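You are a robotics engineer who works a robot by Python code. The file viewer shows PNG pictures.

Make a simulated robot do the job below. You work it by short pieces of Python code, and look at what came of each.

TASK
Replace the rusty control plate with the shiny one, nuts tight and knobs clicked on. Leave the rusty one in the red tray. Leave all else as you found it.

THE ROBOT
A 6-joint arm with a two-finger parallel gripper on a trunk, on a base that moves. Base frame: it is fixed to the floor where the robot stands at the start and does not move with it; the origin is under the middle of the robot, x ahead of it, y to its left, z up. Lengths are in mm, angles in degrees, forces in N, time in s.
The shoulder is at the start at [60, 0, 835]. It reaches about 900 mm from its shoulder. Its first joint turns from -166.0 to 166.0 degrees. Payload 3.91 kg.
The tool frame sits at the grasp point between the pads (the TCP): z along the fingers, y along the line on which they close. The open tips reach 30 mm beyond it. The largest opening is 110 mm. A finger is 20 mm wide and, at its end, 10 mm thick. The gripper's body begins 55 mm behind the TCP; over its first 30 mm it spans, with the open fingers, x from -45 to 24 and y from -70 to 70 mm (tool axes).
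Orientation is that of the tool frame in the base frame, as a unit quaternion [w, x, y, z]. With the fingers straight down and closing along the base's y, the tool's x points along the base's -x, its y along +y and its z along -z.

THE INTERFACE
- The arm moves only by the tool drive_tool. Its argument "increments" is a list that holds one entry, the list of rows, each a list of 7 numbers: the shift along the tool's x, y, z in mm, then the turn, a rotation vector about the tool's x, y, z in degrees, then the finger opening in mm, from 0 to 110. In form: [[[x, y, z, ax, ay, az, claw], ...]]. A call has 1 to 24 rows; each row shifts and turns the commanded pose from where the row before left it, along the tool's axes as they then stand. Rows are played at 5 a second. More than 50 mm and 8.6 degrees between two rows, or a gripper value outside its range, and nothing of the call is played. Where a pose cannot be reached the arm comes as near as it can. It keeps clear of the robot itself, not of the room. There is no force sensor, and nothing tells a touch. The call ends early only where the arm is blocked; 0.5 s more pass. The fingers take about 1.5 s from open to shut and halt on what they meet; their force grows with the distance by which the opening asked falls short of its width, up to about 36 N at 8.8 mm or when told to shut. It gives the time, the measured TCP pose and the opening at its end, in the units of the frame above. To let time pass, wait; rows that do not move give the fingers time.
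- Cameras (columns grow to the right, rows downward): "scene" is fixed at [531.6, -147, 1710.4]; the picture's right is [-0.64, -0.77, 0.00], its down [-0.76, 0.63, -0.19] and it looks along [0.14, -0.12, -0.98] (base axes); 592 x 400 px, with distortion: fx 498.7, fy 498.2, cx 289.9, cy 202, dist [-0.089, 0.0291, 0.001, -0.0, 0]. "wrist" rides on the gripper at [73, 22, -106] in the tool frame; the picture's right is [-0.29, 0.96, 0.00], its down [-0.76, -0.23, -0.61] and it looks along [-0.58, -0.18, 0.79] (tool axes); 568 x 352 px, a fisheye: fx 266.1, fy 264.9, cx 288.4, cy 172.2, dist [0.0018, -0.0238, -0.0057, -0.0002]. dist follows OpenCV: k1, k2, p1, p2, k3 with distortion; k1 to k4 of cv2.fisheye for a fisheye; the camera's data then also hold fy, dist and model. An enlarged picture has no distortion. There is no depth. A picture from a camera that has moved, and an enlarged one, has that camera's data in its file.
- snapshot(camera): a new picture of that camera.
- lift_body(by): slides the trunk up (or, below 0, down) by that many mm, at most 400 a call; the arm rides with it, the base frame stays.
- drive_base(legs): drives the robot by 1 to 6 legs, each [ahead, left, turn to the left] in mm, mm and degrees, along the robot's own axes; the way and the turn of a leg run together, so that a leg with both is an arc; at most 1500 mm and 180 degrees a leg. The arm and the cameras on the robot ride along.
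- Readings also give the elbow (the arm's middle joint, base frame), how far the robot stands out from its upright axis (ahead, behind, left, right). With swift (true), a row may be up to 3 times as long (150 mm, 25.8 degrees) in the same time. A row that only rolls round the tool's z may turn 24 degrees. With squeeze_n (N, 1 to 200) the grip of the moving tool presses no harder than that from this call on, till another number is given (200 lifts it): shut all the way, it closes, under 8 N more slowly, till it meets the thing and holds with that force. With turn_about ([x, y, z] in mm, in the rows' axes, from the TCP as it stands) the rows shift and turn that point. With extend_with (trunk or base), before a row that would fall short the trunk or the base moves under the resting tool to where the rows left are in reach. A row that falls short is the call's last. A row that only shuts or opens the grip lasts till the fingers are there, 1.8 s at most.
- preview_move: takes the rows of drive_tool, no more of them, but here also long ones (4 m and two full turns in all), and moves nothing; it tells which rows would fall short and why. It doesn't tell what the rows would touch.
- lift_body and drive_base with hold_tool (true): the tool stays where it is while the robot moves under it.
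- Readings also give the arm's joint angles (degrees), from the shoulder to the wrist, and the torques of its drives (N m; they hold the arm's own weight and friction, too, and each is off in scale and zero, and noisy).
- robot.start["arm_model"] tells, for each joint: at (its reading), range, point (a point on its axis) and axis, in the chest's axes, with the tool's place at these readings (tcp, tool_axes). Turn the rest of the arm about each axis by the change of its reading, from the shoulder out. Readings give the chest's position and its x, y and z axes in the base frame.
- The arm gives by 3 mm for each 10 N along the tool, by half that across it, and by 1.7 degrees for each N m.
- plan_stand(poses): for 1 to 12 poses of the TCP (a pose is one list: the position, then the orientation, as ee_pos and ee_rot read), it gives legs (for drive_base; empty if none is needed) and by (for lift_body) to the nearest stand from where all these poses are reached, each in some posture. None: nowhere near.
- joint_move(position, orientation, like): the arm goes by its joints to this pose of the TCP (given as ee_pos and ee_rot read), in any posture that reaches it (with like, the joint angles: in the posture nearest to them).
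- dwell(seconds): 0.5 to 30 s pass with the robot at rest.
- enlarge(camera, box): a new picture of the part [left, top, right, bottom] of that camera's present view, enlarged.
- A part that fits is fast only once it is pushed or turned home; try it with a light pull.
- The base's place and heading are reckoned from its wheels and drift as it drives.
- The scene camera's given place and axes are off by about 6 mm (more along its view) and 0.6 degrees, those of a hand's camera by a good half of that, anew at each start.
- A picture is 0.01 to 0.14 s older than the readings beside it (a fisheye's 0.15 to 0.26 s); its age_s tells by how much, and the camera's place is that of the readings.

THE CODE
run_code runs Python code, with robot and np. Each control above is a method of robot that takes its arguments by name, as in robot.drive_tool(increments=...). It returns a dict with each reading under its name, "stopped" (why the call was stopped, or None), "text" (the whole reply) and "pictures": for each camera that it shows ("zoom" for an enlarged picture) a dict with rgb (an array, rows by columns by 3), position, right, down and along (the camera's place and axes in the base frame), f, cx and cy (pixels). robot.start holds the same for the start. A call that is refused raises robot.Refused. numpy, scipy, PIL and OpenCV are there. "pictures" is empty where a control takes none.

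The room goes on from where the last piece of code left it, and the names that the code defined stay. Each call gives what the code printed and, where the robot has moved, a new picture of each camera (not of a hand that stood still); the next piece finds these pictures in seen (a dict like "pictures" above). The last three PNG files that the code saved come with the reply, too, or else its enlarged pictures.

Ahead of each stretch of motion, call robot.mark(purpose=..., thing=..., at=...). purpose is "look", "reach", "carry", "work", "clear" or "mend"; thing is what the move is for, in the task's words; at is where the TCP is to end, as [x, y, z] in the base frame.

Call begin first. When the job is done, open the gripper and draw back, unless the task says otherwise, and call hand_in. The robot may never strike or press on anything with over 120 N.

Request:
begin()

```text
The code runs in /workdir/runs/start0.
clock: 0.0
ee_pos: [377.8, -127.2, 1060.7]
ee_rot: [0.0, 0.0, 1.0, 0.0]
width: 110.0
joint angles: [21.8, 6.4, 0.0, 67.2, 0.0, 106.4, -21.8]
joint torques: [0.16, -7.79, 0.3, -8.05, -0.14, 0.12, 0.06]
elbow: [70.8, -4.9, 1203.8]
trunk travel left (down, up): [-275.0, 315.0]
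robot x, y, heading: [-0.8, -0.5, -0.1]
stands out: [427.0, 296.0, 296.0, 296.0]
chest position: [-0.4, 0.3, 834.4]
chest axes: [[1.0, 0.0, -0.0002], [0.0, 1.0, -0.0002], [0.0002, 0.0002, 1.0]]
at 0 s; pictures: scene, wrist
```

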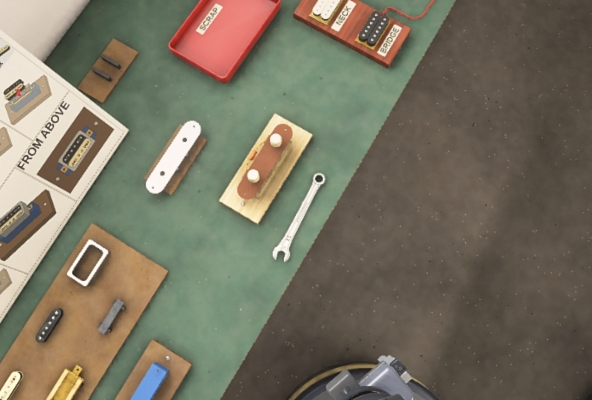

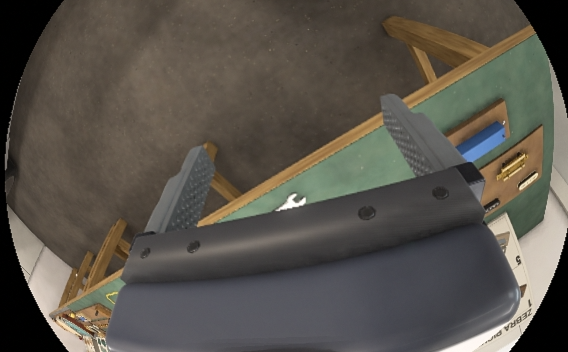

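```python
import json
print(robot.start.keys())
print(robot.start['arm_model'])
for k,v in robot.start['pictures'].items():
    print(k,{a:b for a,b in v.items() if a!='rgb'})
r=robot.enlarge(camera='scene',box=[205,100,335,230])
r2=robot.enlarge(camera='scene',box=[120,100,230,210])
r3=robot.enlarge(camera='scene',box=[245,160,355,270])
print({a:b for a,b in r['pictures']['zoom'].items() if a!='rgb'}, r['pictures']['zoom']['rgb'].shape)
```

```text
dict_keys(['stopped', 'text', 'clock', 'ee_pos', 'ee_rot', 'width', 'joint angles', 'joint torques', 'elbow', 'trunk travel left (down, up)', 'robot x, y, heading', 'stands out', 'chest position', 'chest axes', 'pictures', 'arm_model'])
{'at': [21.82, 6.37, 0.0, 67.19, 0.0, 106.44, -21.81], 'range': [[-164.0, 164.0], [-84.0, 118.0], [0.0, 0.0], [2.0, 152.0], [-164.0, 164.0], [-115.0, 115.0], [-172.0, 172.0]], 'point': [[59.8, -0.2, -165.5], [59.8, -0.2, 0.2], [71.0, -4.7, 108.7], [69.5, -4.2, 365.3], [173.1, -45.7, 366.9], [376.6, -127.1, 431.7], [376.6, -127.1, 361.7]], 'axis': [[0.0002, 0.0002, -1.0], [0.3716, 0.9284, 0.0003], [0.0, 0.0, 0.0], [0.3716, 0.9284, 0.0003], [0.8903, -0.3565, 0.2832], [0.3716, 0.9284, 0.0002], [0.0002, 0.0002, -1.0]], 'slides': [False, False, False, False, False, False, False], 'tcp': [376.6, -127.1, 226.7], 'tool_axes': [[-1.0, 0.0001, -0.0002], [0.0001, 1.0, 0.0002], [0.0002, 0.0002, -1.0]]}
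scene {'position': array([ 531.6, -147. , 1710.4]), 'right': array([-0.6394, -0.7689,  0.    ]), 'down': array([-0.7555,  0.6283, -0.1857]), 'along': array([ 0.1428, -0.1187, -0.9826]), 'f': 498.7, 'cx': 289.9, 'cy': 202.0, 'fy': 498.2, 'dist': array([-0.089 ,  0.0291,  0.001 , -0.    ,  0.    ]), 'model': 'radial', 'age_s': 0.1}
wrist {'position': array([ 303.7, -102.8, 1166. ]), 'right': array([ 0.2903,  0.9569, -0.    ]), 'down': array([ 0.7599, -0.2305,  0.6078]), 'along': array([ 0.5816, -0.1764, -0.7941]), 'f': 266.1, 'cx': 288.4, 'cy': 172.2, 'fy': 264.9, 'dist': array([ 0.0018, -0.0238, -0.0057, -0.0002]), 'model': 'fisheye', 'age_s': 0.256}
{'position': array([ 531.6, -147. , 1710.4]), 'right': array([-0.6394, -0.7689,  0.    ]), 'down': array([-0.7555,  0.6283, -0.1857]), 'along': array([ 0.1428, -0.1187, -0.9826]), 'f': 1520.6, 'cx': 357.1, 'cy': 313.3, 'age_s': 0.1} (399, 592, 3)
at 0 s; pictures: 002_zoom.png, 003_zoom.png, 004_zoom.png
```

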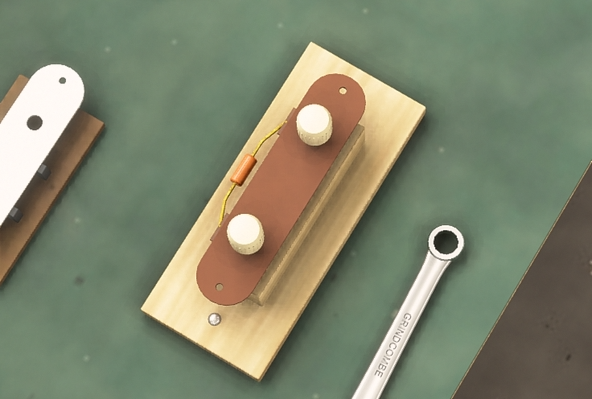

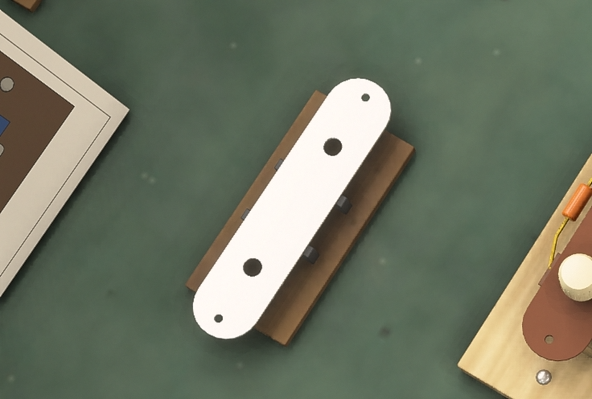

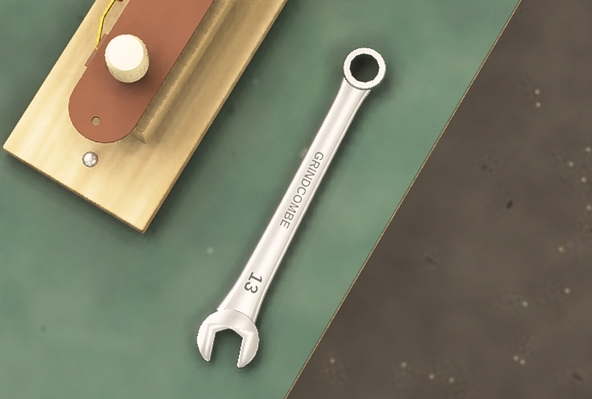

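```python
r=robot.enlarge(camera='scene',box=[50,0,300,130])
r2=robot.enlarge(camera='scene',box=[0,20,170,300])
r3=robot.enlarge(camera='scene',box=[0,220,240,400])
```

```text
at 0 s; pictures: 005_zoom.png, 006_zoom.png, 007_zoom.png
```

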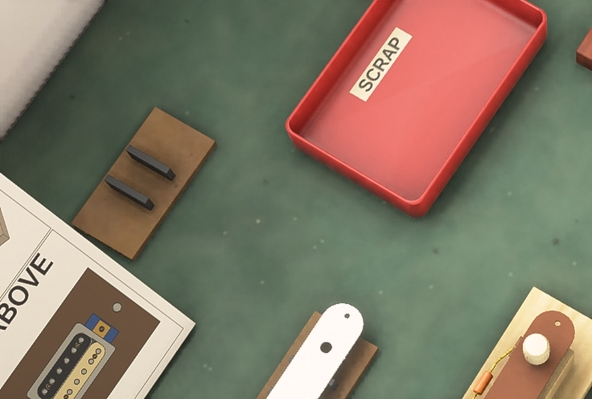

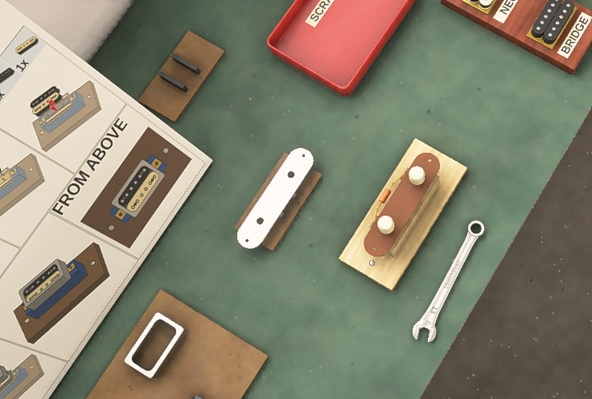

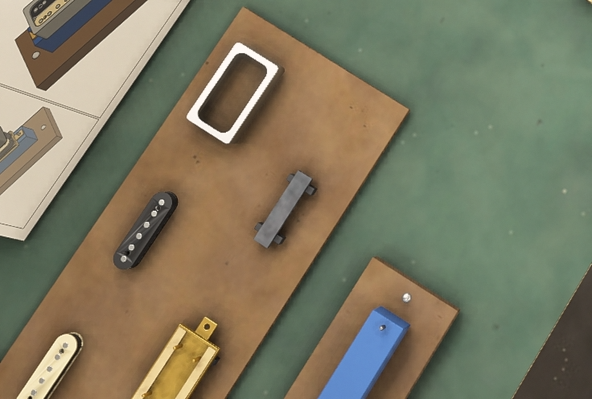

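```python
r=robot.enlarge(camera='scene',box=[225,150,290,215])
r2=robot.enlarge(camera='scene',box=[245,110,310,175])
r3=robot.enlarge(camera='scene',box=[70,35,140,105])
```

```text
at 0 s; pictures: 008_zoom.png, 009_zoom.png, 010_zoom.png
```

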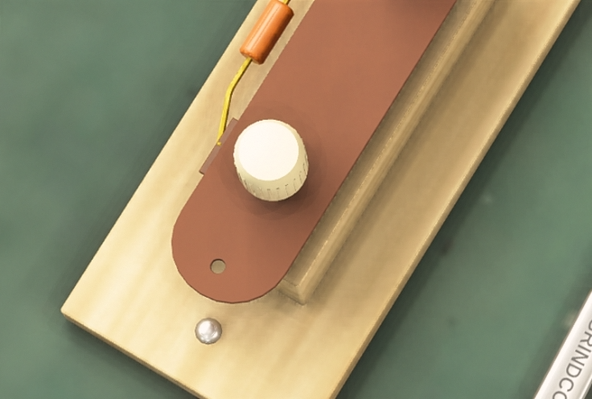

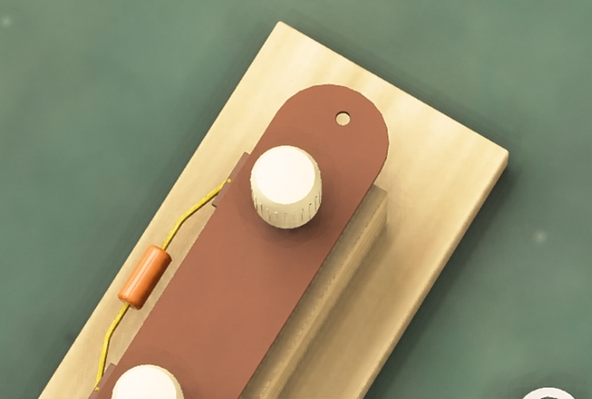

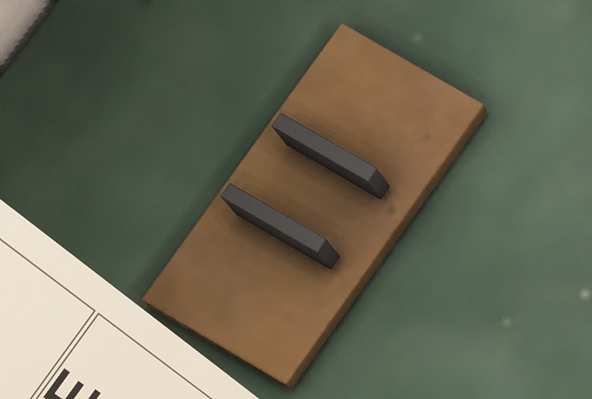

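```python
import cv2, numpy as np
from PIL import Image
from scipy.spatial.transform import Rotation as R
np.set_printoptions(precision=2,suppress=True,linewidth=150)
def ray(p,u,v):
    fy=p.get('fy',p['f'])
    K=np.array([[p['f'],0,p['cx']],[0,fy,p['cy']],[0,0,1.]])
    pt=np.array([[[u,v]]],float)
    m=p.get('model')
    if m=='fisheye': x,y=cv2.fisheye.undistortPoints(pt,K,np.array(p['dist'],float))[0,0]
    elif m=='radial': x,y=cv2.undistortPoints(pt,K,np.array(p['dist'],float))[0,0]
    else: x,y=(u-p['cx'])/p['f'],(v-p['cy'])/fy
    d=x*np.array(p['right'])+y*np.array(p['down'])+np.array(p['along'])
    return np.array(p['position'],float),d/np.linalg.norm(d)
def atz(p,u,v,z):
    o,d=ray(p,u,v); return o+d*(z-o[2])/d[2]
def proj(p,X):
    X=np.atleast_2d(np.array(X,float))-np.array(p['position'])
    c=np.stack([X@np.array(p['right']),X@np.array(p['down']),X@np.array(p['along'])],1)
    fy=p.get('fy',p['f'])
    K=np.array([[p['f'],0,p['cx']],[0,fy,p['cy']],[0,0,1.]])
    m=p.get('model')
    if m=='fisheye': return cv2.fisheye.projectPoints(c[None],np.zeros(3),np.zeros(3),K,np.array(p['dist'],float))[0][0]
    if m=='radial': return cv2.projectPoints(c,np.zeros(3),np.zeros(3),K,np.array(p['dist'],float))[0][:,0]
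    return np.stack([c[:,0]/c[:,2]*p['f']+p['cx'],c[:,1]/c[:,2]*fy+p['cy']],1)
def tri(obs):
    A=np.zeros((3,3));b=np.zeros(3);rs=[]
    for p,u,v in obs:
        o,d=ray(p,u,v);M=np.eye(3)-np.outer(d,d);A+=M;b+=M@o;rs.append((o,M))
    X=np.linalg.solve(A,b)
    return X,[round(float(np.linalg.norm(M@(X-o))),2) for o,M in rs]
def zoom(cam,box):
    return robot.enlarge(camera=cam,box=[int(round(b)) for b in box])['pictures']['zoom']
S0=robot.start['pictures']['scene'];W0=robot.start['pictures']['wrist']
zw=zoom('wrist',[250,170,340,226])
zs=zoom('scene',[255,225,315,275])
zb=zoom('wrist',[430,80,560,220])
```

```text
at 0 s; pictures: 011_zoom.png, 012_zoom.png, 013_zoom.png
```

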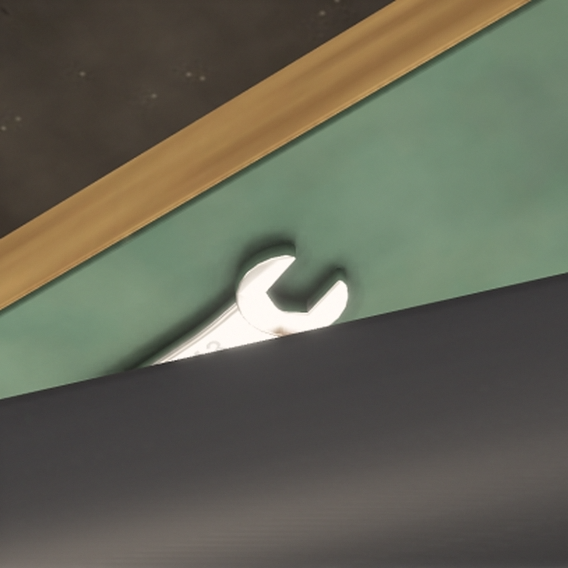

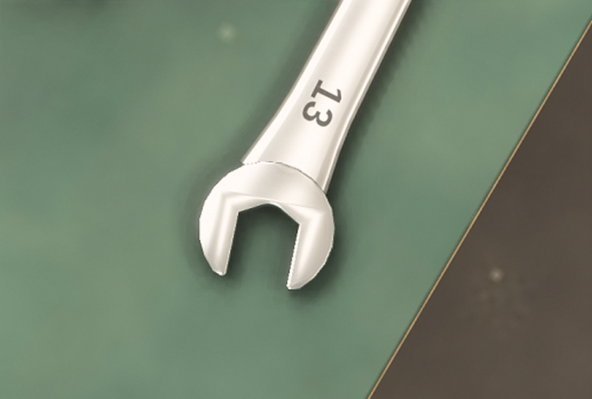

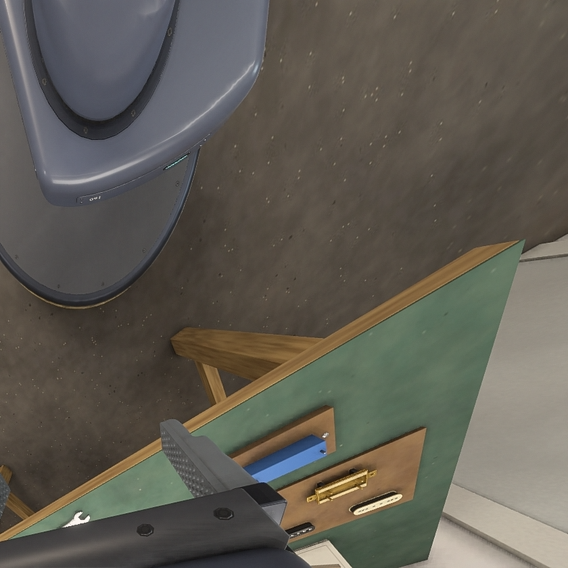

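```python
for z in (zw,zs,zb): print({a:b for a,b in z.items() if a!='rgb'})
print(tri([(zw,295,257),(zs,289,289)]))
print(tri([(zw,340,280),(zs,224,274)]))
print(tri([(zw,267,293),(zs,300,223)]))
print(tri([(zw,307,311),(zs,238,211)]))
for z in (820,850,880,900):
    print(z,np.linalg.norm(atz(zs,300,223,z)-atz(zs,238,211,z)),np.linalg.norm(atz(zw,267,293,z)-atz(zw,307,311,z)))
```

```text
{'position': array([ 303.7, -102.8, 1166. ]), 'right': array([ 0.29,  0.96, -0.  ]), 'down': array([ 0.76, -0.23,  0.61]), 'along': array([ 0.58, -0.18, -0.79]), 'f': 1638.3, 'cx': 241.6, 'cy': 119.9, 'age_s': 0.256}
{'position': array([ 531.6, -147. , 1710.4]), 'right': array([-0.64, -0.77,  0.  ]), 'down': array([-0.76,  0.63, -0.19]), 'along': array([ 0.14, -0.12, -0.98]), 'f': 3965.1, 'cx': 335.1, 'cy': -183.4, 'age_s': 0.1}
{'position': array([ 303.7, -102.8, 1166. ]), 'right': array([ 0.29,  0.96, -0.  ]), 'down': array([ 0.76, -0.23,  0.61]), 'along': array([ 0.58, -0.18, -0.79]), 'f': 230.0, 'cx': 74.6, 'cy': 493.1, 'age_s': 0.256}
(array([ 583.73, -175.12,  847.64]), [1.9, 1.9])
(array([ 595.23, -166.17,  847.46]), [2.08, 2.08])
(array([ 593.23, -185.8 ,  848.39]), [2.14, 2.14])
(array([ 603.83, -177.4 ,  847.26]), [1.87, 1.87])
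820 14.16959162452435 13.780474474926017
850 13.69217950779503 12.585635647620412
880 13.214767391065818 11.390796820314572
900 12.896492646579688 10.59423760211075
at 0 s; pictures: none, as the robot has not moved
```

```python
def ortho(p,x0,x1,y0,y1,z,s):
    # image: up=+x, left=+y
    xs=np.arange(x1,x0,-1/s);ys=np.arange(y1,y0,-1/s)
    X,Y=np.meshgrid(xs,ys,indexing='ij')
    P=np.stack([X.ravel(),Y.ravel(),np.full(X.size,z)],1)
    uv=proj(p,P).reshape(X.shape+(2,)).astype(np.float32)
    return cv2.remap(np.ascontiguousarray(p['rgb']),uv[...,0],uv[...,1],cv2.INTER_CUBIC)
def grid(im,x1,y1,s,step,col=(255,255,0)):
    im=im.copy();h,w=im.shape[:2]
    for x in np.arange(np.floor(x1/step)*step,x1-h/s,-step):
        r=int(round((x1-x)*s));cv2.line(im,(0,r),(12,r),col,1);cv2.putText(im,'%g'%x,(14,r+4),0,0.35,col,1)
        for y in np.arange(np.floor(y1/step)*step,y1-w/s,-step):
            c=int(round((y1-y)*s));cv2.circle(im,(c,r),1,col,-1)
    for y in np.arange(np.floor(y1/step)*step,y1-w/s,-step):
        c=int(round((y1-y)*s));cv2.putText(im,'%g'%y,(c-12,12),0,0.35,col,1)
    return im
def save(n,im): Image.fromarray(im).save(n+'.png')
zz=zoom('scene',[60,0,400,290])
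save('top',grid(ortho(zz,520,1100,-650,50,843,1.5),1100,50,1.5,50))
```

```text
at 0 s; pictures: top.png
```

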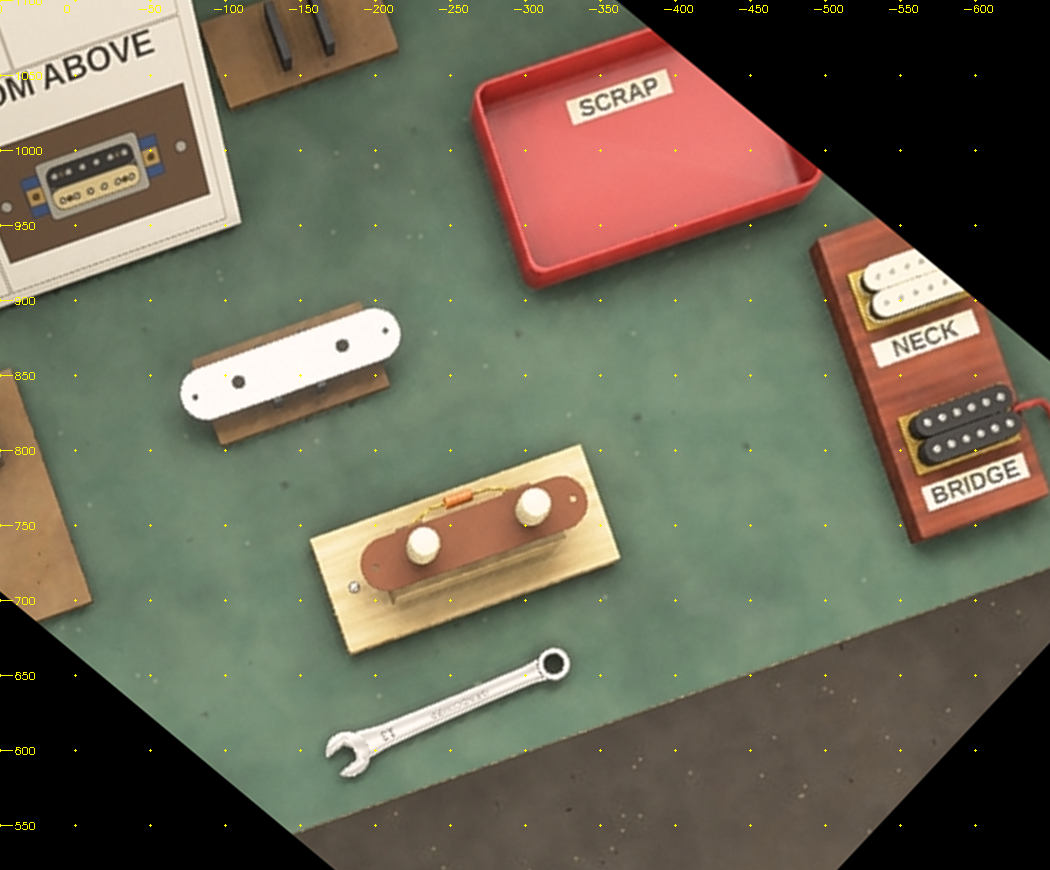

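```python
e1=atz(S0,220,399,842);e2=atz(S0,455,0,842)
U=(e2-e1);U/=np.linalg.norm(U);N=np.array([-U[1],U[0],0])
print(U,N,e1@N,np.degrees(np.arctan2(N[1],N[0])))
for px in [(210,145),(388,22),(122,222),(85,253)]:
    X=atz(W0,*px,0);print(px,X,X@U,X@N)
def qdown(yaw):  # fingers down, tool x along -(heading yaw)
    r=R.from_euler('z',yaw,degrees=True)*R.from_quat([0,1,0,0]);x,y,z,w=r.as_quat();return [w,x,y,z]
poses=[[730,-230,900]+qdown(19),[755,-300,900]+qdown(19),[625,-250,872]+qdown(109),[850,-140,900]+qdown(109),[975,-380,900]+qdown(109)]
print(robot.plan_stand(poses=poses)['text'])
z1=zoom('wrist',[20,60,260,340])
```

```text
[ 0.33 -0.94  0.  ] [0.94 0.33 0.  ] 465.08820125609606 19.429073662440427
(210, 145) [ 863.89 -704.93    0.  ] 952.1485450251691 580.2047221271599
(388, 22) [493.02 292.2    0.  ] -111.56305615860745 562.1435384969262
(122, 222) [ 1251.42 -1751.09     0.  ] 2067.6441624678573 597.675362083853
(85, 253) [ 1573.41 -2767.45     0.  ] 3133.234445215689 563.245024776489
legs: [[375.0, -300.0, 0.0]]
by: 100.0
at 0 s; pictures: scene, wrist, 016_zoom.png
```

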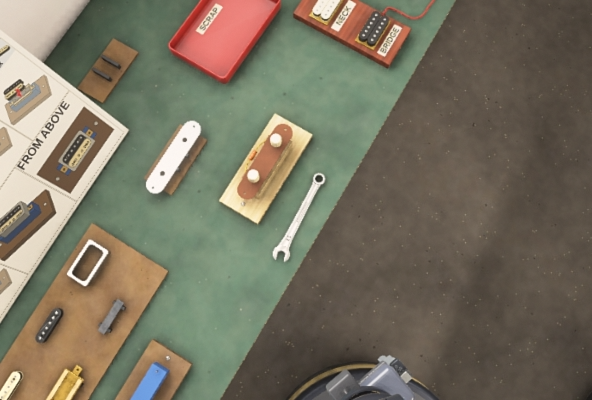

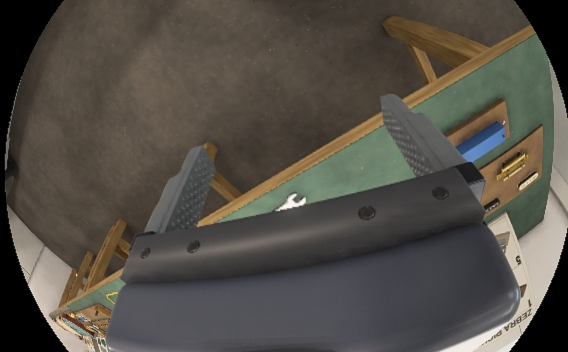

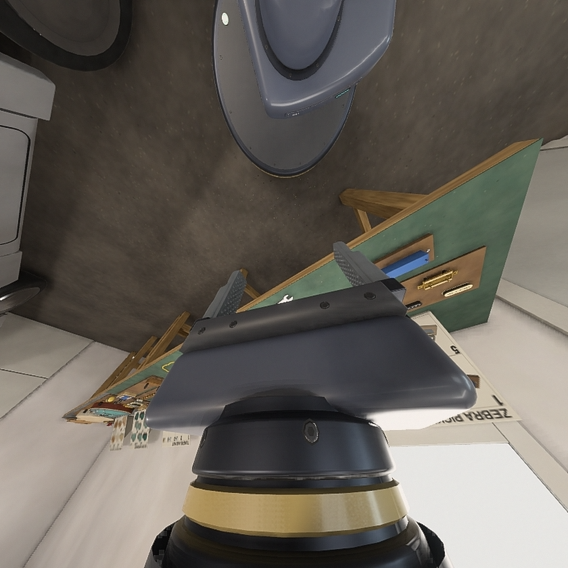

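```python
robot.mark(purpose='reach',thing='knobs of the rusty control plate',at=[683,-552,1060])
r=robot.drive_base(legs=[[305,-425,0]])
print(r['text'])
```

```text
clock: 3.1
ee_pos: [676.8, -547.2, 1061.5]
ee_rot: [0.001, 0.002, 1.0, 0.0]
width: 110.0
joint angles: [21.8, 6.4, 0.0, 67.1, 0.0, 106.5, -21.8]
joint torques: [0.12, -8.07, 0.44, -7.8, -0.21, 0.01, 0.08]
elbow: [370.5, -420.8, 1199.4]
trunk travel left (down, up): [-275.0, 315.0]
robot x, y, heading: [301.9, -421.8, -0.3]
stands out: [427.0, 296.0, 296.0, 296.0]
chest position: [300.7, -418.0, 834.7]
chest axes: [[1.0, -0.0057, -0.0001], [0.0057, 1.0, -0.0004], [0.0001, 0.0004, 1.0]]
at 3 s; pictures: scene, wrist
```

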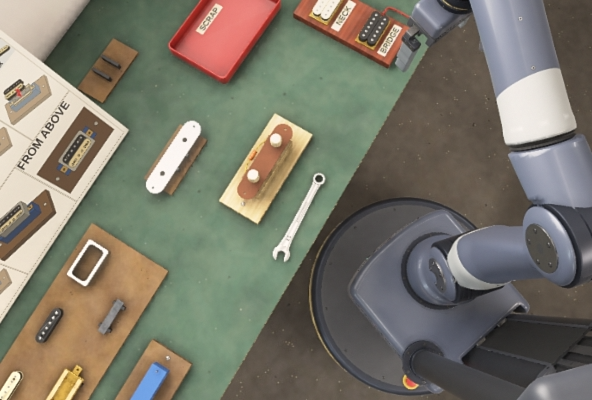

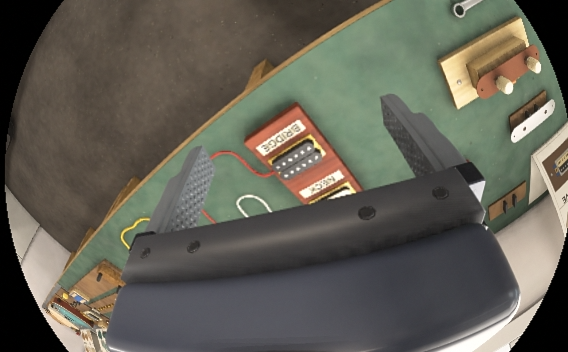

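```python
W1=seen['wrist'];S1=seen['scene']
za=zoom('wrist',[485,55,535,100])
print({a:b for a,b in za.items() if a!='rgb'})
zb=zoom('wrist',[510,95,555,140])
zc=zoom('wrist',[440,0,490,40])
```

```text
{'position': array([ 604.1, -524.3, 1168. ]), 'right': array([ 0.3 ,  0.96, -0.  ]), 'down': array([ 0.76, -0.23,  0.61]), 'along': array([ 0.58, -0.18, -0.79]), 'f': 835.8, 'cx': -799.9, 'cy': 757.7, 'age_s': 0.231}
at 3 s; pictures: 020_zoom.png, 021_zoom.png, 022_zoom.png
```

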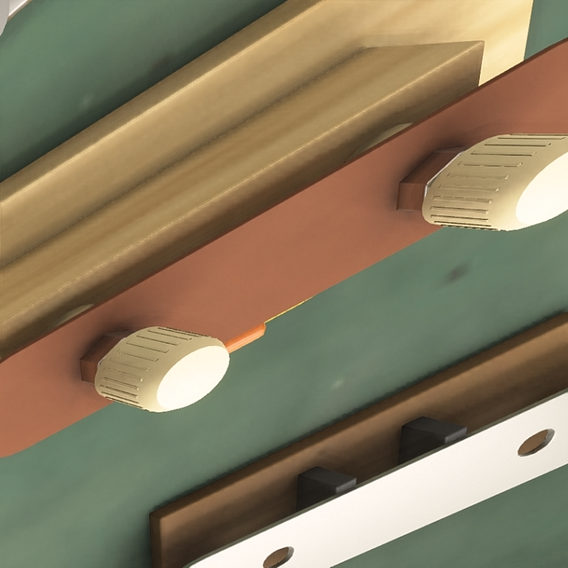

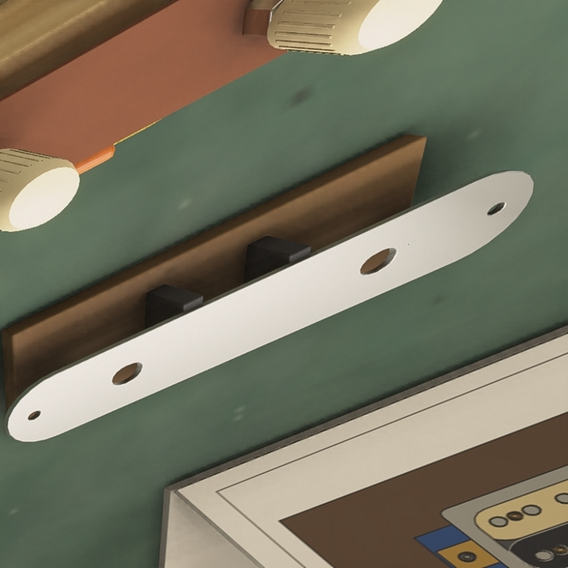

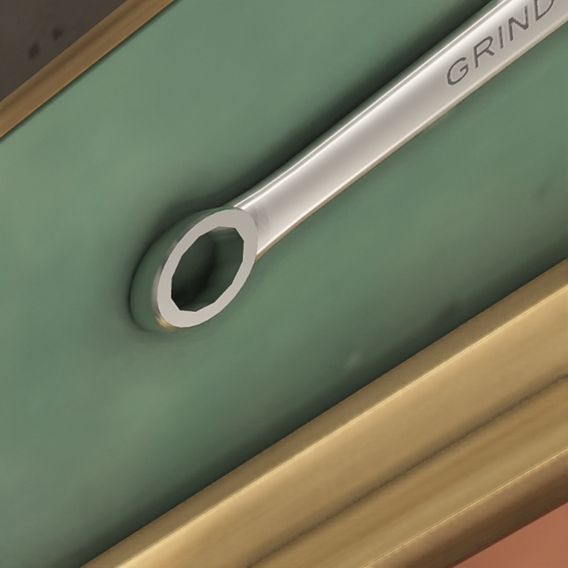

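```python
sa=zoom('scene',[225,110,310,215]); sb=zoom('scene',[135,110,215,205]); sc=zoom('scene',[300,160,340,200])
wa=zoom('wrist',[470,40,550,105])
save('a',np.vstack([sa['rgb'],sb['rgb'],sc['rgb']]));save('b',wa['rgb'])
```

```text
at 3 s; pictures: a.png, b.png
```

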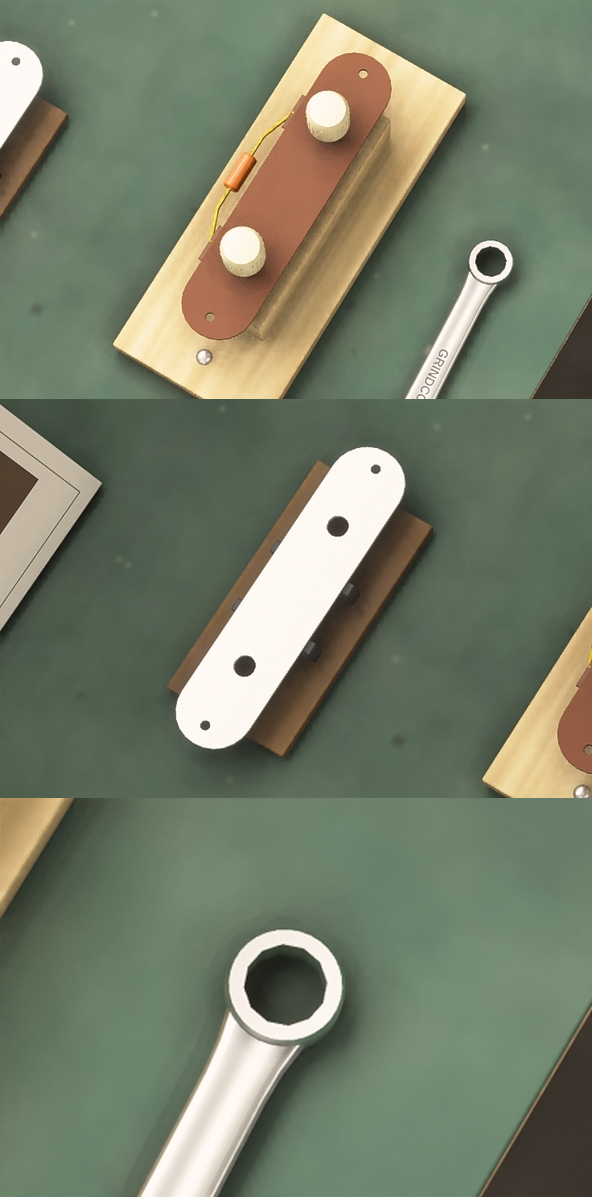

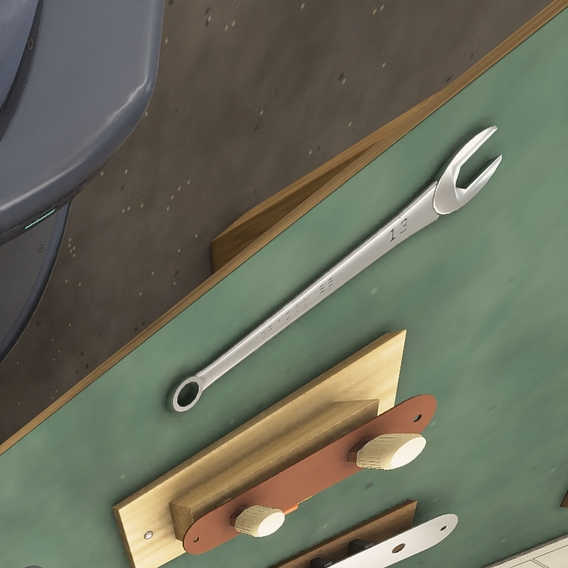

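```python
pts={
'knobR':[(sa,326,110),(za,193,372)],
'knobL':[(sa,240,245),(wa,408,452)],
'holeR':[(sa,363,74),(wa,196,539)],
'holeL':[(sa,210,317),(wa,418,418)],
'shR':[(sb,338,526-399),(zb,127,374)],
'shL':[(sb,245,666-399),(zb,378,260)],
'shr':[(sb,376,469-399),(zb,34,415)],
'shl':[(sb,205,725-399),(zb,496,208)],
'ring':[(sc,286,984-798),(zc,208,268)],
'jigNR':[(sa,466,95),(wa,114,506)],
'jaw1':[(zs,289,289),(wa,497,127)],
}
T={}
for k,o in pts.items():
    T[k],e=tri(o);print(k,T[k],e)
print(np.linalg.norm(T['knobR']-T['knobL']),np.linalg.norm(T['shR']-T['shL']),np.linalg.norm(T['holeR']-T['holeL']),np.linalg.norm(T['shr']-T['shl']))
```

```text
knobR [ 737.04 -289.39  929.73] [4.04, 4.04]
knobL [ 714.07 -223.45  930.33] [3.94, 3.94]
holeR [ 747.12 -317.65  904.  ] [3.29, 3.29]
holeL [ 704.02 -195.86  903.92] [3.52, 3.52]
shR [ 854.1  -175.96  871.56] [3.68, 3.68]
shL [ 830.27 -109.12  870.83] [4.15, 4.15]
shr [ 863.89 -203.66  871.53] [3.66, 3.66]
shl [820.71 -81.23 870.7 ] [4.2, 4.2]
ring [ 651.03 -315.36  861.07] [3.31, 3.31]
jigNR [ 719.36 -358.6   856.39] [4.73, 4.73]
jaw1 [ 579.16 -177.17  855.69] [3.7, 3.7]
69.83468974650592 70.96181354944264 129.19050434046463 129.82281771429115
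at 3 s; pictures: none, as the robot has not moved
```

```python
np.set_printoptions(precision=3,suppress=True,linewidth=150)
def q2R(q): return R.from_quat([q[1],q[2],q[3],q[0]])
def Rd(yaw): return R.from_euler('z',yaw,degrees=True)*R.from_quat([0,1,0,0])
def camR(p): return np.stack([p['right'],p['down'],p['along']],1)
for rr,w in ((robot.start,W0),(r,W1)):
    Rt=q2R(rr['ee_rot']).as_matrix()
    print(rr['ee_pos'],rr['ee_rot'],Rt.T@(w['position']-np.array(rr['ee_pos'])));print(Rt.T@camR(w))
print(repr(W1['position']),W1['right'].tolist(),W1['down'].tolist(),W1['along'].tolist())
print(W0['right'].tolist(),W0['down'].tolist(),W0['along'].tolist())
last=r
```

```text
[377.8, -127.2, 1060.7] [0.0, 0.0, 1.0, 0.0] [  74.1   24.4 -105.3]
[[-0.29  -0.76  -0.582]
 [ 0.957 -0.231 -0.176]
 [ 0.    -0.608  0.794]]
[676.8, -547.2, 1061.5] [0.001, 0.002, 1.0, 0.0] [  72.578   22.609 -106.645]
[[-0.293 -0.761 -0.579]
 [ 0.956 -0.231 -0.179]
 [ 0.003 -0.606  0.796]]
array([ 604.1, -524.3, 1168. ]) [0.2964, 0.9551, -0.0023] [0.7592, -0.2342, 0.6073] [0.5795, -0.1817, -0.7945]
[0.2903, 0.9569, -0.0] [0.7599, -0.2305, 0.6078] [0.5816, -0.1764, -0.7941]
at 3 s; pictures: none, as the robot has not moved
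```

```python
CP=np.array([676.8,-546.9,1061.5]); CR=Rd(-0.3); CY=-0.3; CW=110.
LOG=[]
def ease(n):
    t=np.arange(1,n+1)/n
    return t if n<3 else 0.5*(t*t*(3-2*t))+0.5*(0.5-0.5*np.cos(np.pi*t))
def plan(wps,ov=2):
    # wps: (pos,yaw,width,n[,overlap]) ; returns list of absolute (x,y,z,yaw,w)
    cur=np.r_[CP,CY,CW];start=0;segs=[]
    for i,w in enumerate(wps):
        tgt=np.r_[w[0] if w[0] is not None else cur[:3], w[1] if w[1] is not None else cur[3], w[2] if w[2] is not None else cur[4]]
        n=w[3];o=(w[4] if len(w)>4 else ov) if i else 0
        start=max(start-o,0);segs.append((start,n,tgt-cur));start+=n;cur=tgt
    tot=max(s+n for s,n,_ in segs)
    out=np.tile(np.r_[CP,CY,CW],(tot,1))
    for s,n,d in segs:
        f=np.r_[np.zeros(s),ease(n),np.ones(tot-s-n)]
        out+=f[:,None]*d
    return out
def torows(P):
    rows=[];p=CP.copy();y=CY
    for x in P:
        d=Rd(y).inv().apply(x[:3]-p)
        if np.linalg.norm(d)<1e-6:d=np.zeros(3)
        rows.append([float(d[0]),float(d[1]),float(d[2]),0.,0.,float(-(x[3]-y)),float(np.clip(x[4],0,110))]);p=x[:3];y=x[3]
    return rows
def state(r):
    Rm=q2R(r['ee_rot']);e=(Rm*Rd(CY).inv()).as_rotvec(degrees=True)
    print('t',r['clock'],'cmd',CP.round(2),round(CY,2),'| err',(np.array(r['ee_pos'])-CP).round(1),e.round(2),'w',r['width'],'stop',r['stopped'])
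    print('   q',r['joint angles'],'tau',r['joint torques'])
def play(P,quiet=False,**kw):
    global CP,CY,CW,last
    P=np.atleast_2d(P)
    rows=torows(P)
    for rw in rows:
        s=np.linalg.norm(rw[:3])
        assert s<=50 and (abs(rw[5])<=8.6 or (s==0 and abs(rw[5])<=24)),rw
    for i in range(0,len(rows),24):
        last=robot.drive_tool(increments=[rows[i:i+24]],**kw)
        x=P[min(i+24,len(rows))-1];CP=x[:3].copy();CY=float(x[3]);CW=float(x[4])
        LOG.append((CP.copy(),CY,CW,{k:v for k,v in last.items() if k!='pictures'}))
        if not quiet or last['stopped']: state(last)
        if last['stopped']: print(last['text']);raise RuntimeError('stopped')
    return last
def go(wps,ov=2,**kw): return play(plan(wps,ov),**kw)
def prev(wps,ov=2): print(robot.preview_move(increments=[torows(plan(wps,ov))[:24]])['text'])
YB=19.4
wp=[([737,-289,1000],YB,50,11)]
prev(wp)
robot.mark(purpose='reach',thing='right knob',at=[737,-289,1000])
r=go(wp)
print(r['text'])
```

```text
every row is in reach
t 6.6 cmd [ 737. -289. 1000.] 19.4 | err [-0.1 -0.2  0.4] [-0.07 -0.25  0.05] w 50.0 stop None
   q [-19.3, 13.9, 0.0, 69.2, -0.1, 96.7, -0.5] tau [0.56, -10.62, 0.37, -7.92, -0.09, 0.15, 0.02]
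clock: 6.6
ee_pos: [736.9, -289.2, 1000.4]
ee_rot: [0.002, -0.169, 0.986, -0.001]
width: 50.0
joint angles: [-19.3, 13.9, 0.0, 69.2, -0.1, 96.7, -0.5]
joint torques: [0.56, -10.62, 0.37, -7.92, -0.09, 0.15, 0.02]
elbow: [417.9, -402.6, 1198.3]
joints allow a turn about the tool's z of: [170.0, -170.0]
trunk travel left (down, up): [-275.0, 315.0]
robot x, y, heading: [301.8, -421.7, -0.3]
stands out: [483.0, 296.0, 296.0, 296.0]
chest position: [300.9, -417.6, 834.7]
chest axes: [[1.0, -0.0057, -0.0004], [0.0057, 1.0, -0.0006], [0.0004, 0.0006, 1.0]]
at 7 s; pictures: scene, wrist
```

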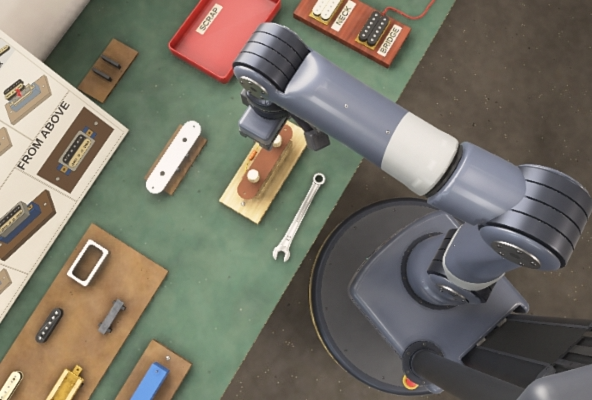

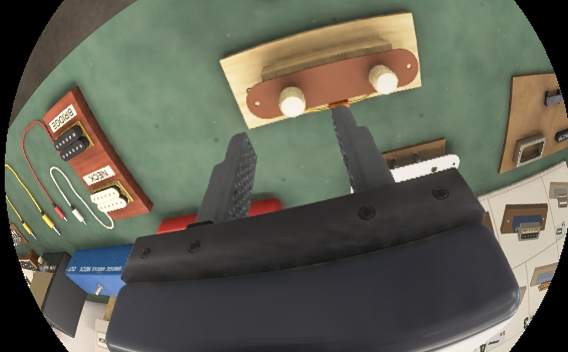

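```python
W2=seen['wrist'];r2=r
Rt=q2R(r['ee_rot']).as_matrix()
print(Rt.T@(W2['position']-np.array(r['ee_pos'])),Rd(CY).inv().apply(W2['position']-CP))
w2a=zoom('wrist',[245,70,325,135]);w2b=zoom('wrist',[355,40,430,110]);w2c=zoom('wrist',[215,90,385,215])
```

```text
[  74.057   23.463 -106.83 ] [  74.624   23.523 -106.9  ]
at 7 s; pictures: 030_zoom.png, 031_zoom.png, 032_zoom.png
```

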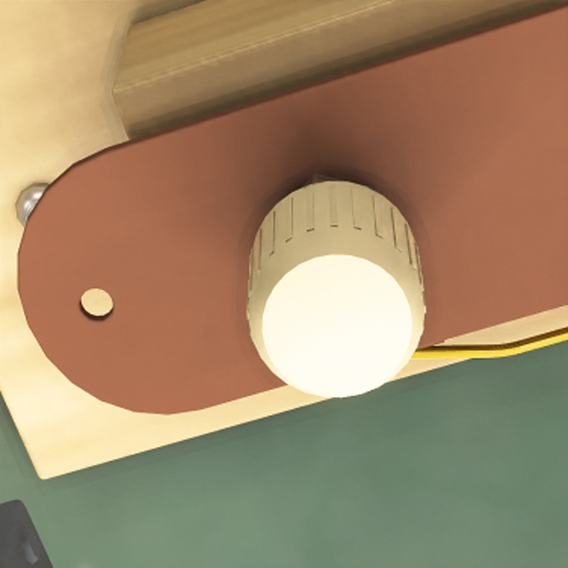

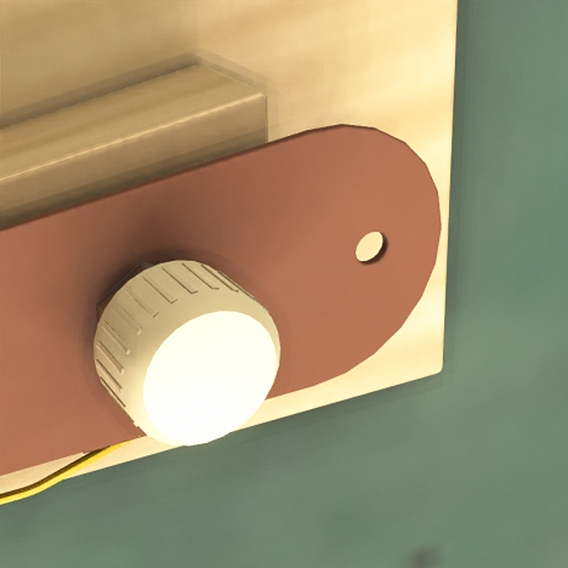

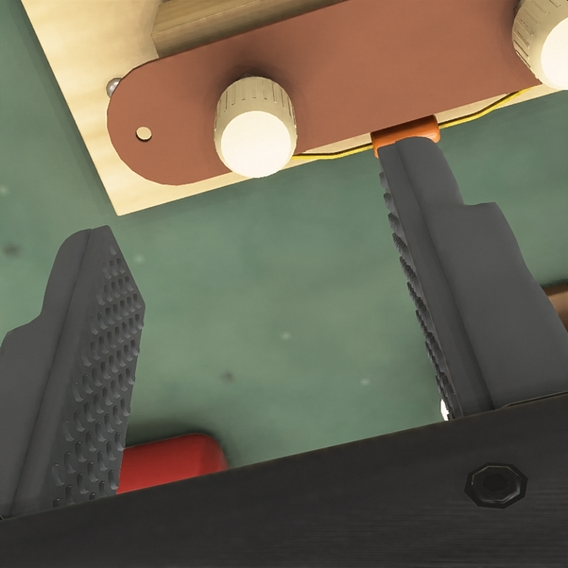

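```python
pts={'knobR':[(w2a,337,326),(za,193,372)],'knobL':[(w2b,210,378),(wa,408,452)],'holeR':[(w2a,97,304),(wa,196,539)],'holeL':[(w2b,372,247),(wa,418,418)]}
for k,o in pts.items():
    T[k],e=tri(o);print(k,T[k],e)
print(np.linalg.norm(T['knobR']-T['knobL']),np.linalg.norm(T['holeR']-T['holeL']))
def toolcam(p,r=None):
    # camera dict expressed in tool frame using nominal mount
    q=dict(p);q['position']=CAMP.copy();q['right'],q['down'],q['along']=CAMR.T;return q
CAMP=np.array([73.,22,-106]);CAMR=Rd(0).inv().as_matrix()@camR(W0)
tc=toolcam(w2c)
print(proj(tc,[[10,-25,30],[-10,-25,30],[10,25,30],[-10,25,30]]))
f1=zoom('wrist',[222,122,272,172]);f2=zoom('wrist',[318,98,368,148])
for f in (f1,f2): print(proj(toolcam(f),[[10,-25,30],[-10,-25,30],[10,25,30],[-10,25,30]]))
```

```text
knobR [ 736.468 -285.088  925.472] [1.36, 1.36]
knobL [ 713.313 -215.727  923.76 ] [0.5, 0.5]
holeR [ 747.002 -313.741  899.241] [0.84, 0.84]
holeL [ 703.157 -187.554  896.757] [0.21, 0.21]
73.14344384901908 133.61032091096533
[[ 97.993 222.965]
 [137.371 308.499]
 [363.729 148.899]
 [385.49  244.808]]
[[252.762 160.213]
 [353.656 379.362]
 [933.619 -29.557]
 [989.374 216.177]]
[[-540.338  364.113]
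 [-439.444  583.262]
 [ 140.519  174.343]
 [ 196.274  420.077]]
at 7 s; pictures: 033_zoom.png, 034_zoom.png
```

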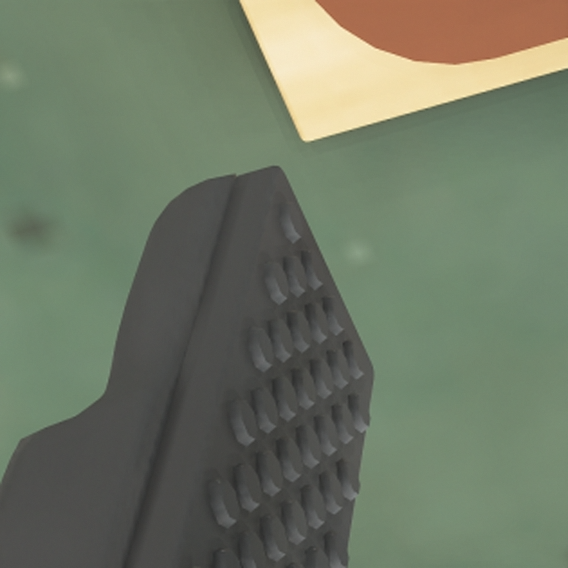

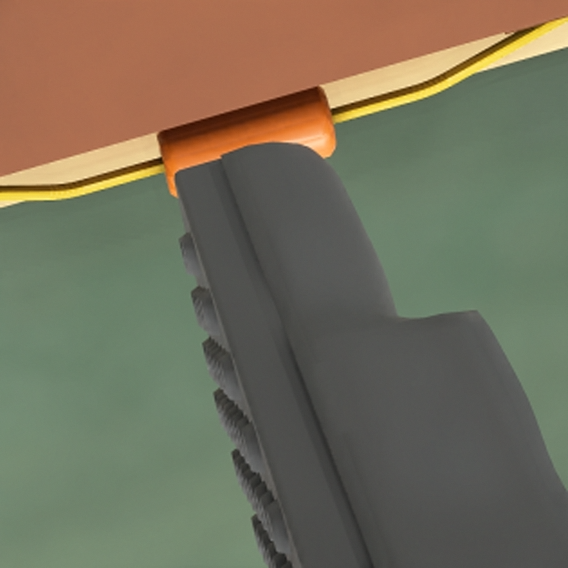

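```python
VIEWS={}
def addview(name,pic,r=None,cp=None,cy=None):
    r=r or last
    VIEWS[name]=dict(pic=pic,ee=np.array(r['ee_pos']),q=r['ee_rot'],w=r['width'],cp=(CP if cp is None else np.array(cp)).copy(),cy=CY if cy is None else cy,joints=r['joint angles'])
addview('W2',W2)
addview('W1',W1,dict(ee_pos=[676.8,-547.2,1061.5],ee_rot=[0.001,0.002,1.0,0.0],width=110,**{'joint angles':None}),cp=[676.8,-546.9,1061.5],cy=-0.3)
robot.mark(purpose='reach',thing='right knob',at=[737.3,-287.4,943])
r=go([([737.3,-287.4,943],YB,36,6)])
W3=r['pictures']['wrist'];addview('W3',W3)
w3a=zoom('wrist',[245,100,345,200]);w3b=zoom('wrist',[200,110,270,180]);w3c=zoom('wrist',[380,70,480,150])
```

```text
t 8.1 cmd [ 737.3 -287.4  943. ] 19.4 | err [-0.5  0.2  0.8] [-0.23 -0.04 -0.06] w 36.5 stop None
   q [-19.5, 14.8, 0.0, 77.9, -0.2, 87.3, -0.2] tau [-0.03, -10.84, 0.36, -8.18, -0.14, 0.1, 0.08]
Traceback (most recent call last):
  File "code16", line 10, in <module>
    W3=r['pictures']['wrist'];addview('W3',W3)
       ~~~~~~~~~~~~~^^^^^^^^^
KeyError: 'wrist'
at 8 s; pictures: scene, wrist
```

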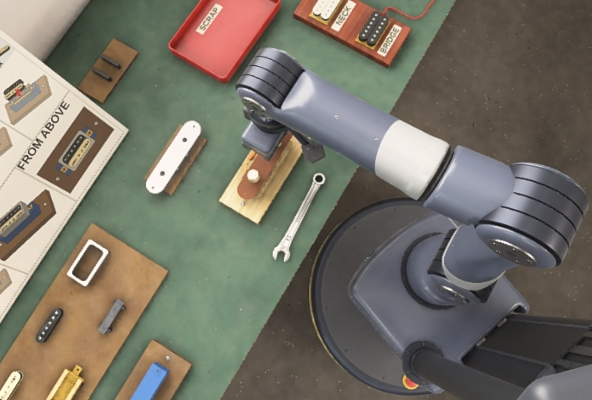

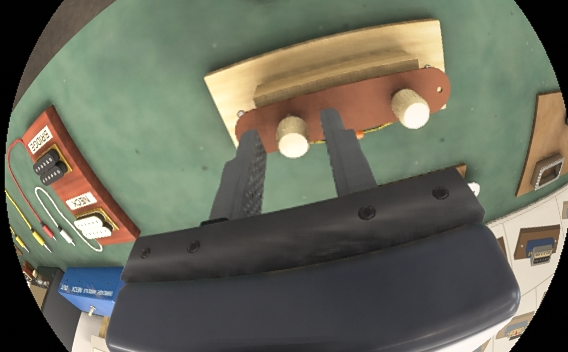

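```python
W3=seen['wrist'];addview('W3',W3)
w3a=zoom('wrist',[240,90,340,190]);w3b=zoom('wrist',[195,60,265,130]);w3c=zoom('wrist',[385,65,455,135])
```

```text
at 8 s; pictures: 037_zoom.png, 038_zoom.png, 039_zoom.png
```

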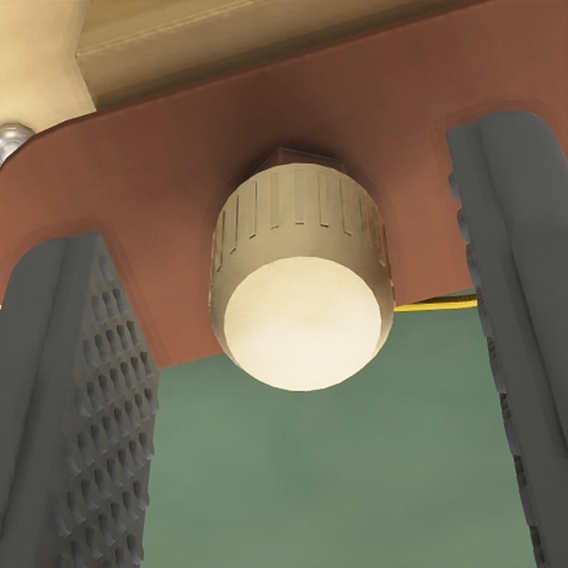

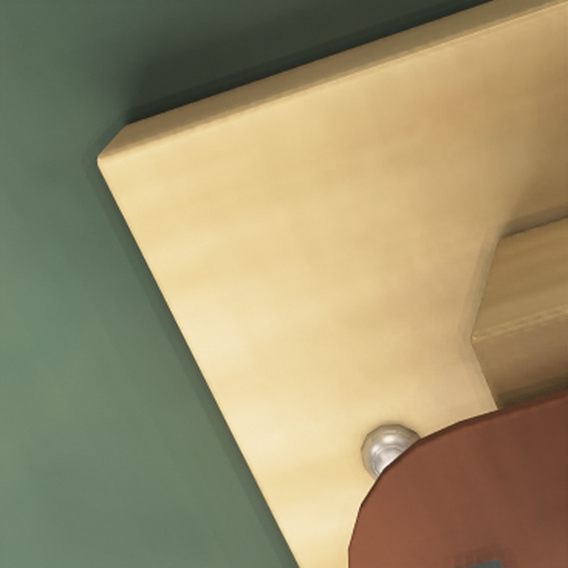

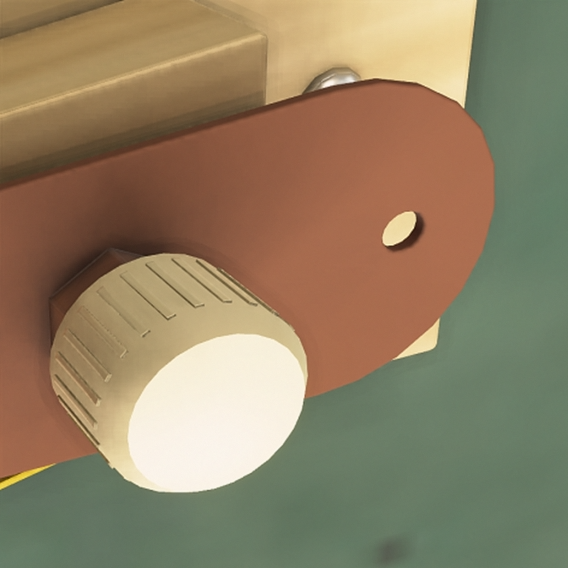

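```python
from scipy.optimize import least_squares
def nrm(p,u,v):
    o,d=ray(p,u,v);c=np.linalg.solve(camR(p),d);return c/np.linalg.norm(c)
from scipy.linalg import polar
CAMR=polar(CAMR)[0]
OBS=[];FOBS=[]
def ob(view,name,p,u,v,s=1.2): OBS.append((view,name,nrm(p,u,v),s/p['f']))
def fob(w,sx,sy,p,u,v,s=2.0): FOBS.append((w,sx,sy,nrm(p,u,v),s/p['f']))
for a in [('W1','knobR',za,193,372),('W2','knobR',w2a,337,326),('W3','knobR',w3a,302,323),
 ('W1','knobL',wa,408,452),('W2','knobL',w2b,210,378),('W3','knobL',w3c,217,412),
 ('W1','holeL',wa,418,418),('W2','holeL',w2b,372,247),('W3','holeL',w3c,403,231),
 ('W1','holeR',wa,196,539),('W2','holeR',w2a,97,304),
 ('W2','jigFL',w2b,441,372),('W3','jigFL',w3c,436,347),('W1','jigNR',wa,114,506),('W3','jigNR',w3b,98,161),
 ('W2','blkNL',w2b,267,96),('W3','blkNL',w3c,268,37),('W1','blkNL',za,484,42)]: ob(*a)
for a in [(50,1,-1,f1,280,166),(50,-1,-1,f1,375,375),(50,1,1,f2,177,171),(36,1,-1,w3a,98,231),(36,-1,-1,w3a,160,373),(36,1,1,w3a,445,130)]: fob(*a)
def toolpose_meas(V):
    p=V['pic'];Rc=polar(camR(p))[0]@CAMR.T;pc=np.array(p['position'])-Rc@CAMP
    return pc,Rc
for k,V in VIEWS.items():
    pc,Rc=toolpose_meas(V)
    print(k,'cam-derived - cmd',pc-V['cp'],'ee - cmd',V['ee']-V['cp'],(R.from_matrix(Rc)*Rd(V['cy']).inv()).as_rotvec(degrees=True),(q2R(V['q'])*Rd(V['cy']).inv()).as_rotvec(degrees=True))
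c1=cv2.resize(W1['rgb'][135:185,185:235],None,fx=10,fy=10,interpolation=cv2.INTER_CUBIC);c2=cv2.resize(W1['rgb'][85:135,370:420],None,fx=10,fy=10,interpolation=cv2.INTER_CUBIC)
save('a',np.hstack([c1,c2]))
```

```text
W2 cam-derived - cmd [-1.412  0.857  1.351] ee - cmd [-0.1 -0.2  0.4] [-0.093 -0.342  0.099] [-0.074 -0.245  0.052]
W1 cam-derived - cmd [ 0.023 -0.077  0.452] ee - cmd [ 0.  -0.3  0. ] [-0.114  0.073 -0.066] [-0.    -0.115  0.071]
W3 cam-derived - cmd [ 0.493 -0.526  0.115] ee - cmd [-0.5  0.2  0.8] [-0.191 -0.02   0.098] [-0.226 -0.039 -0.061]
at 8 s; pictures: a.png
```

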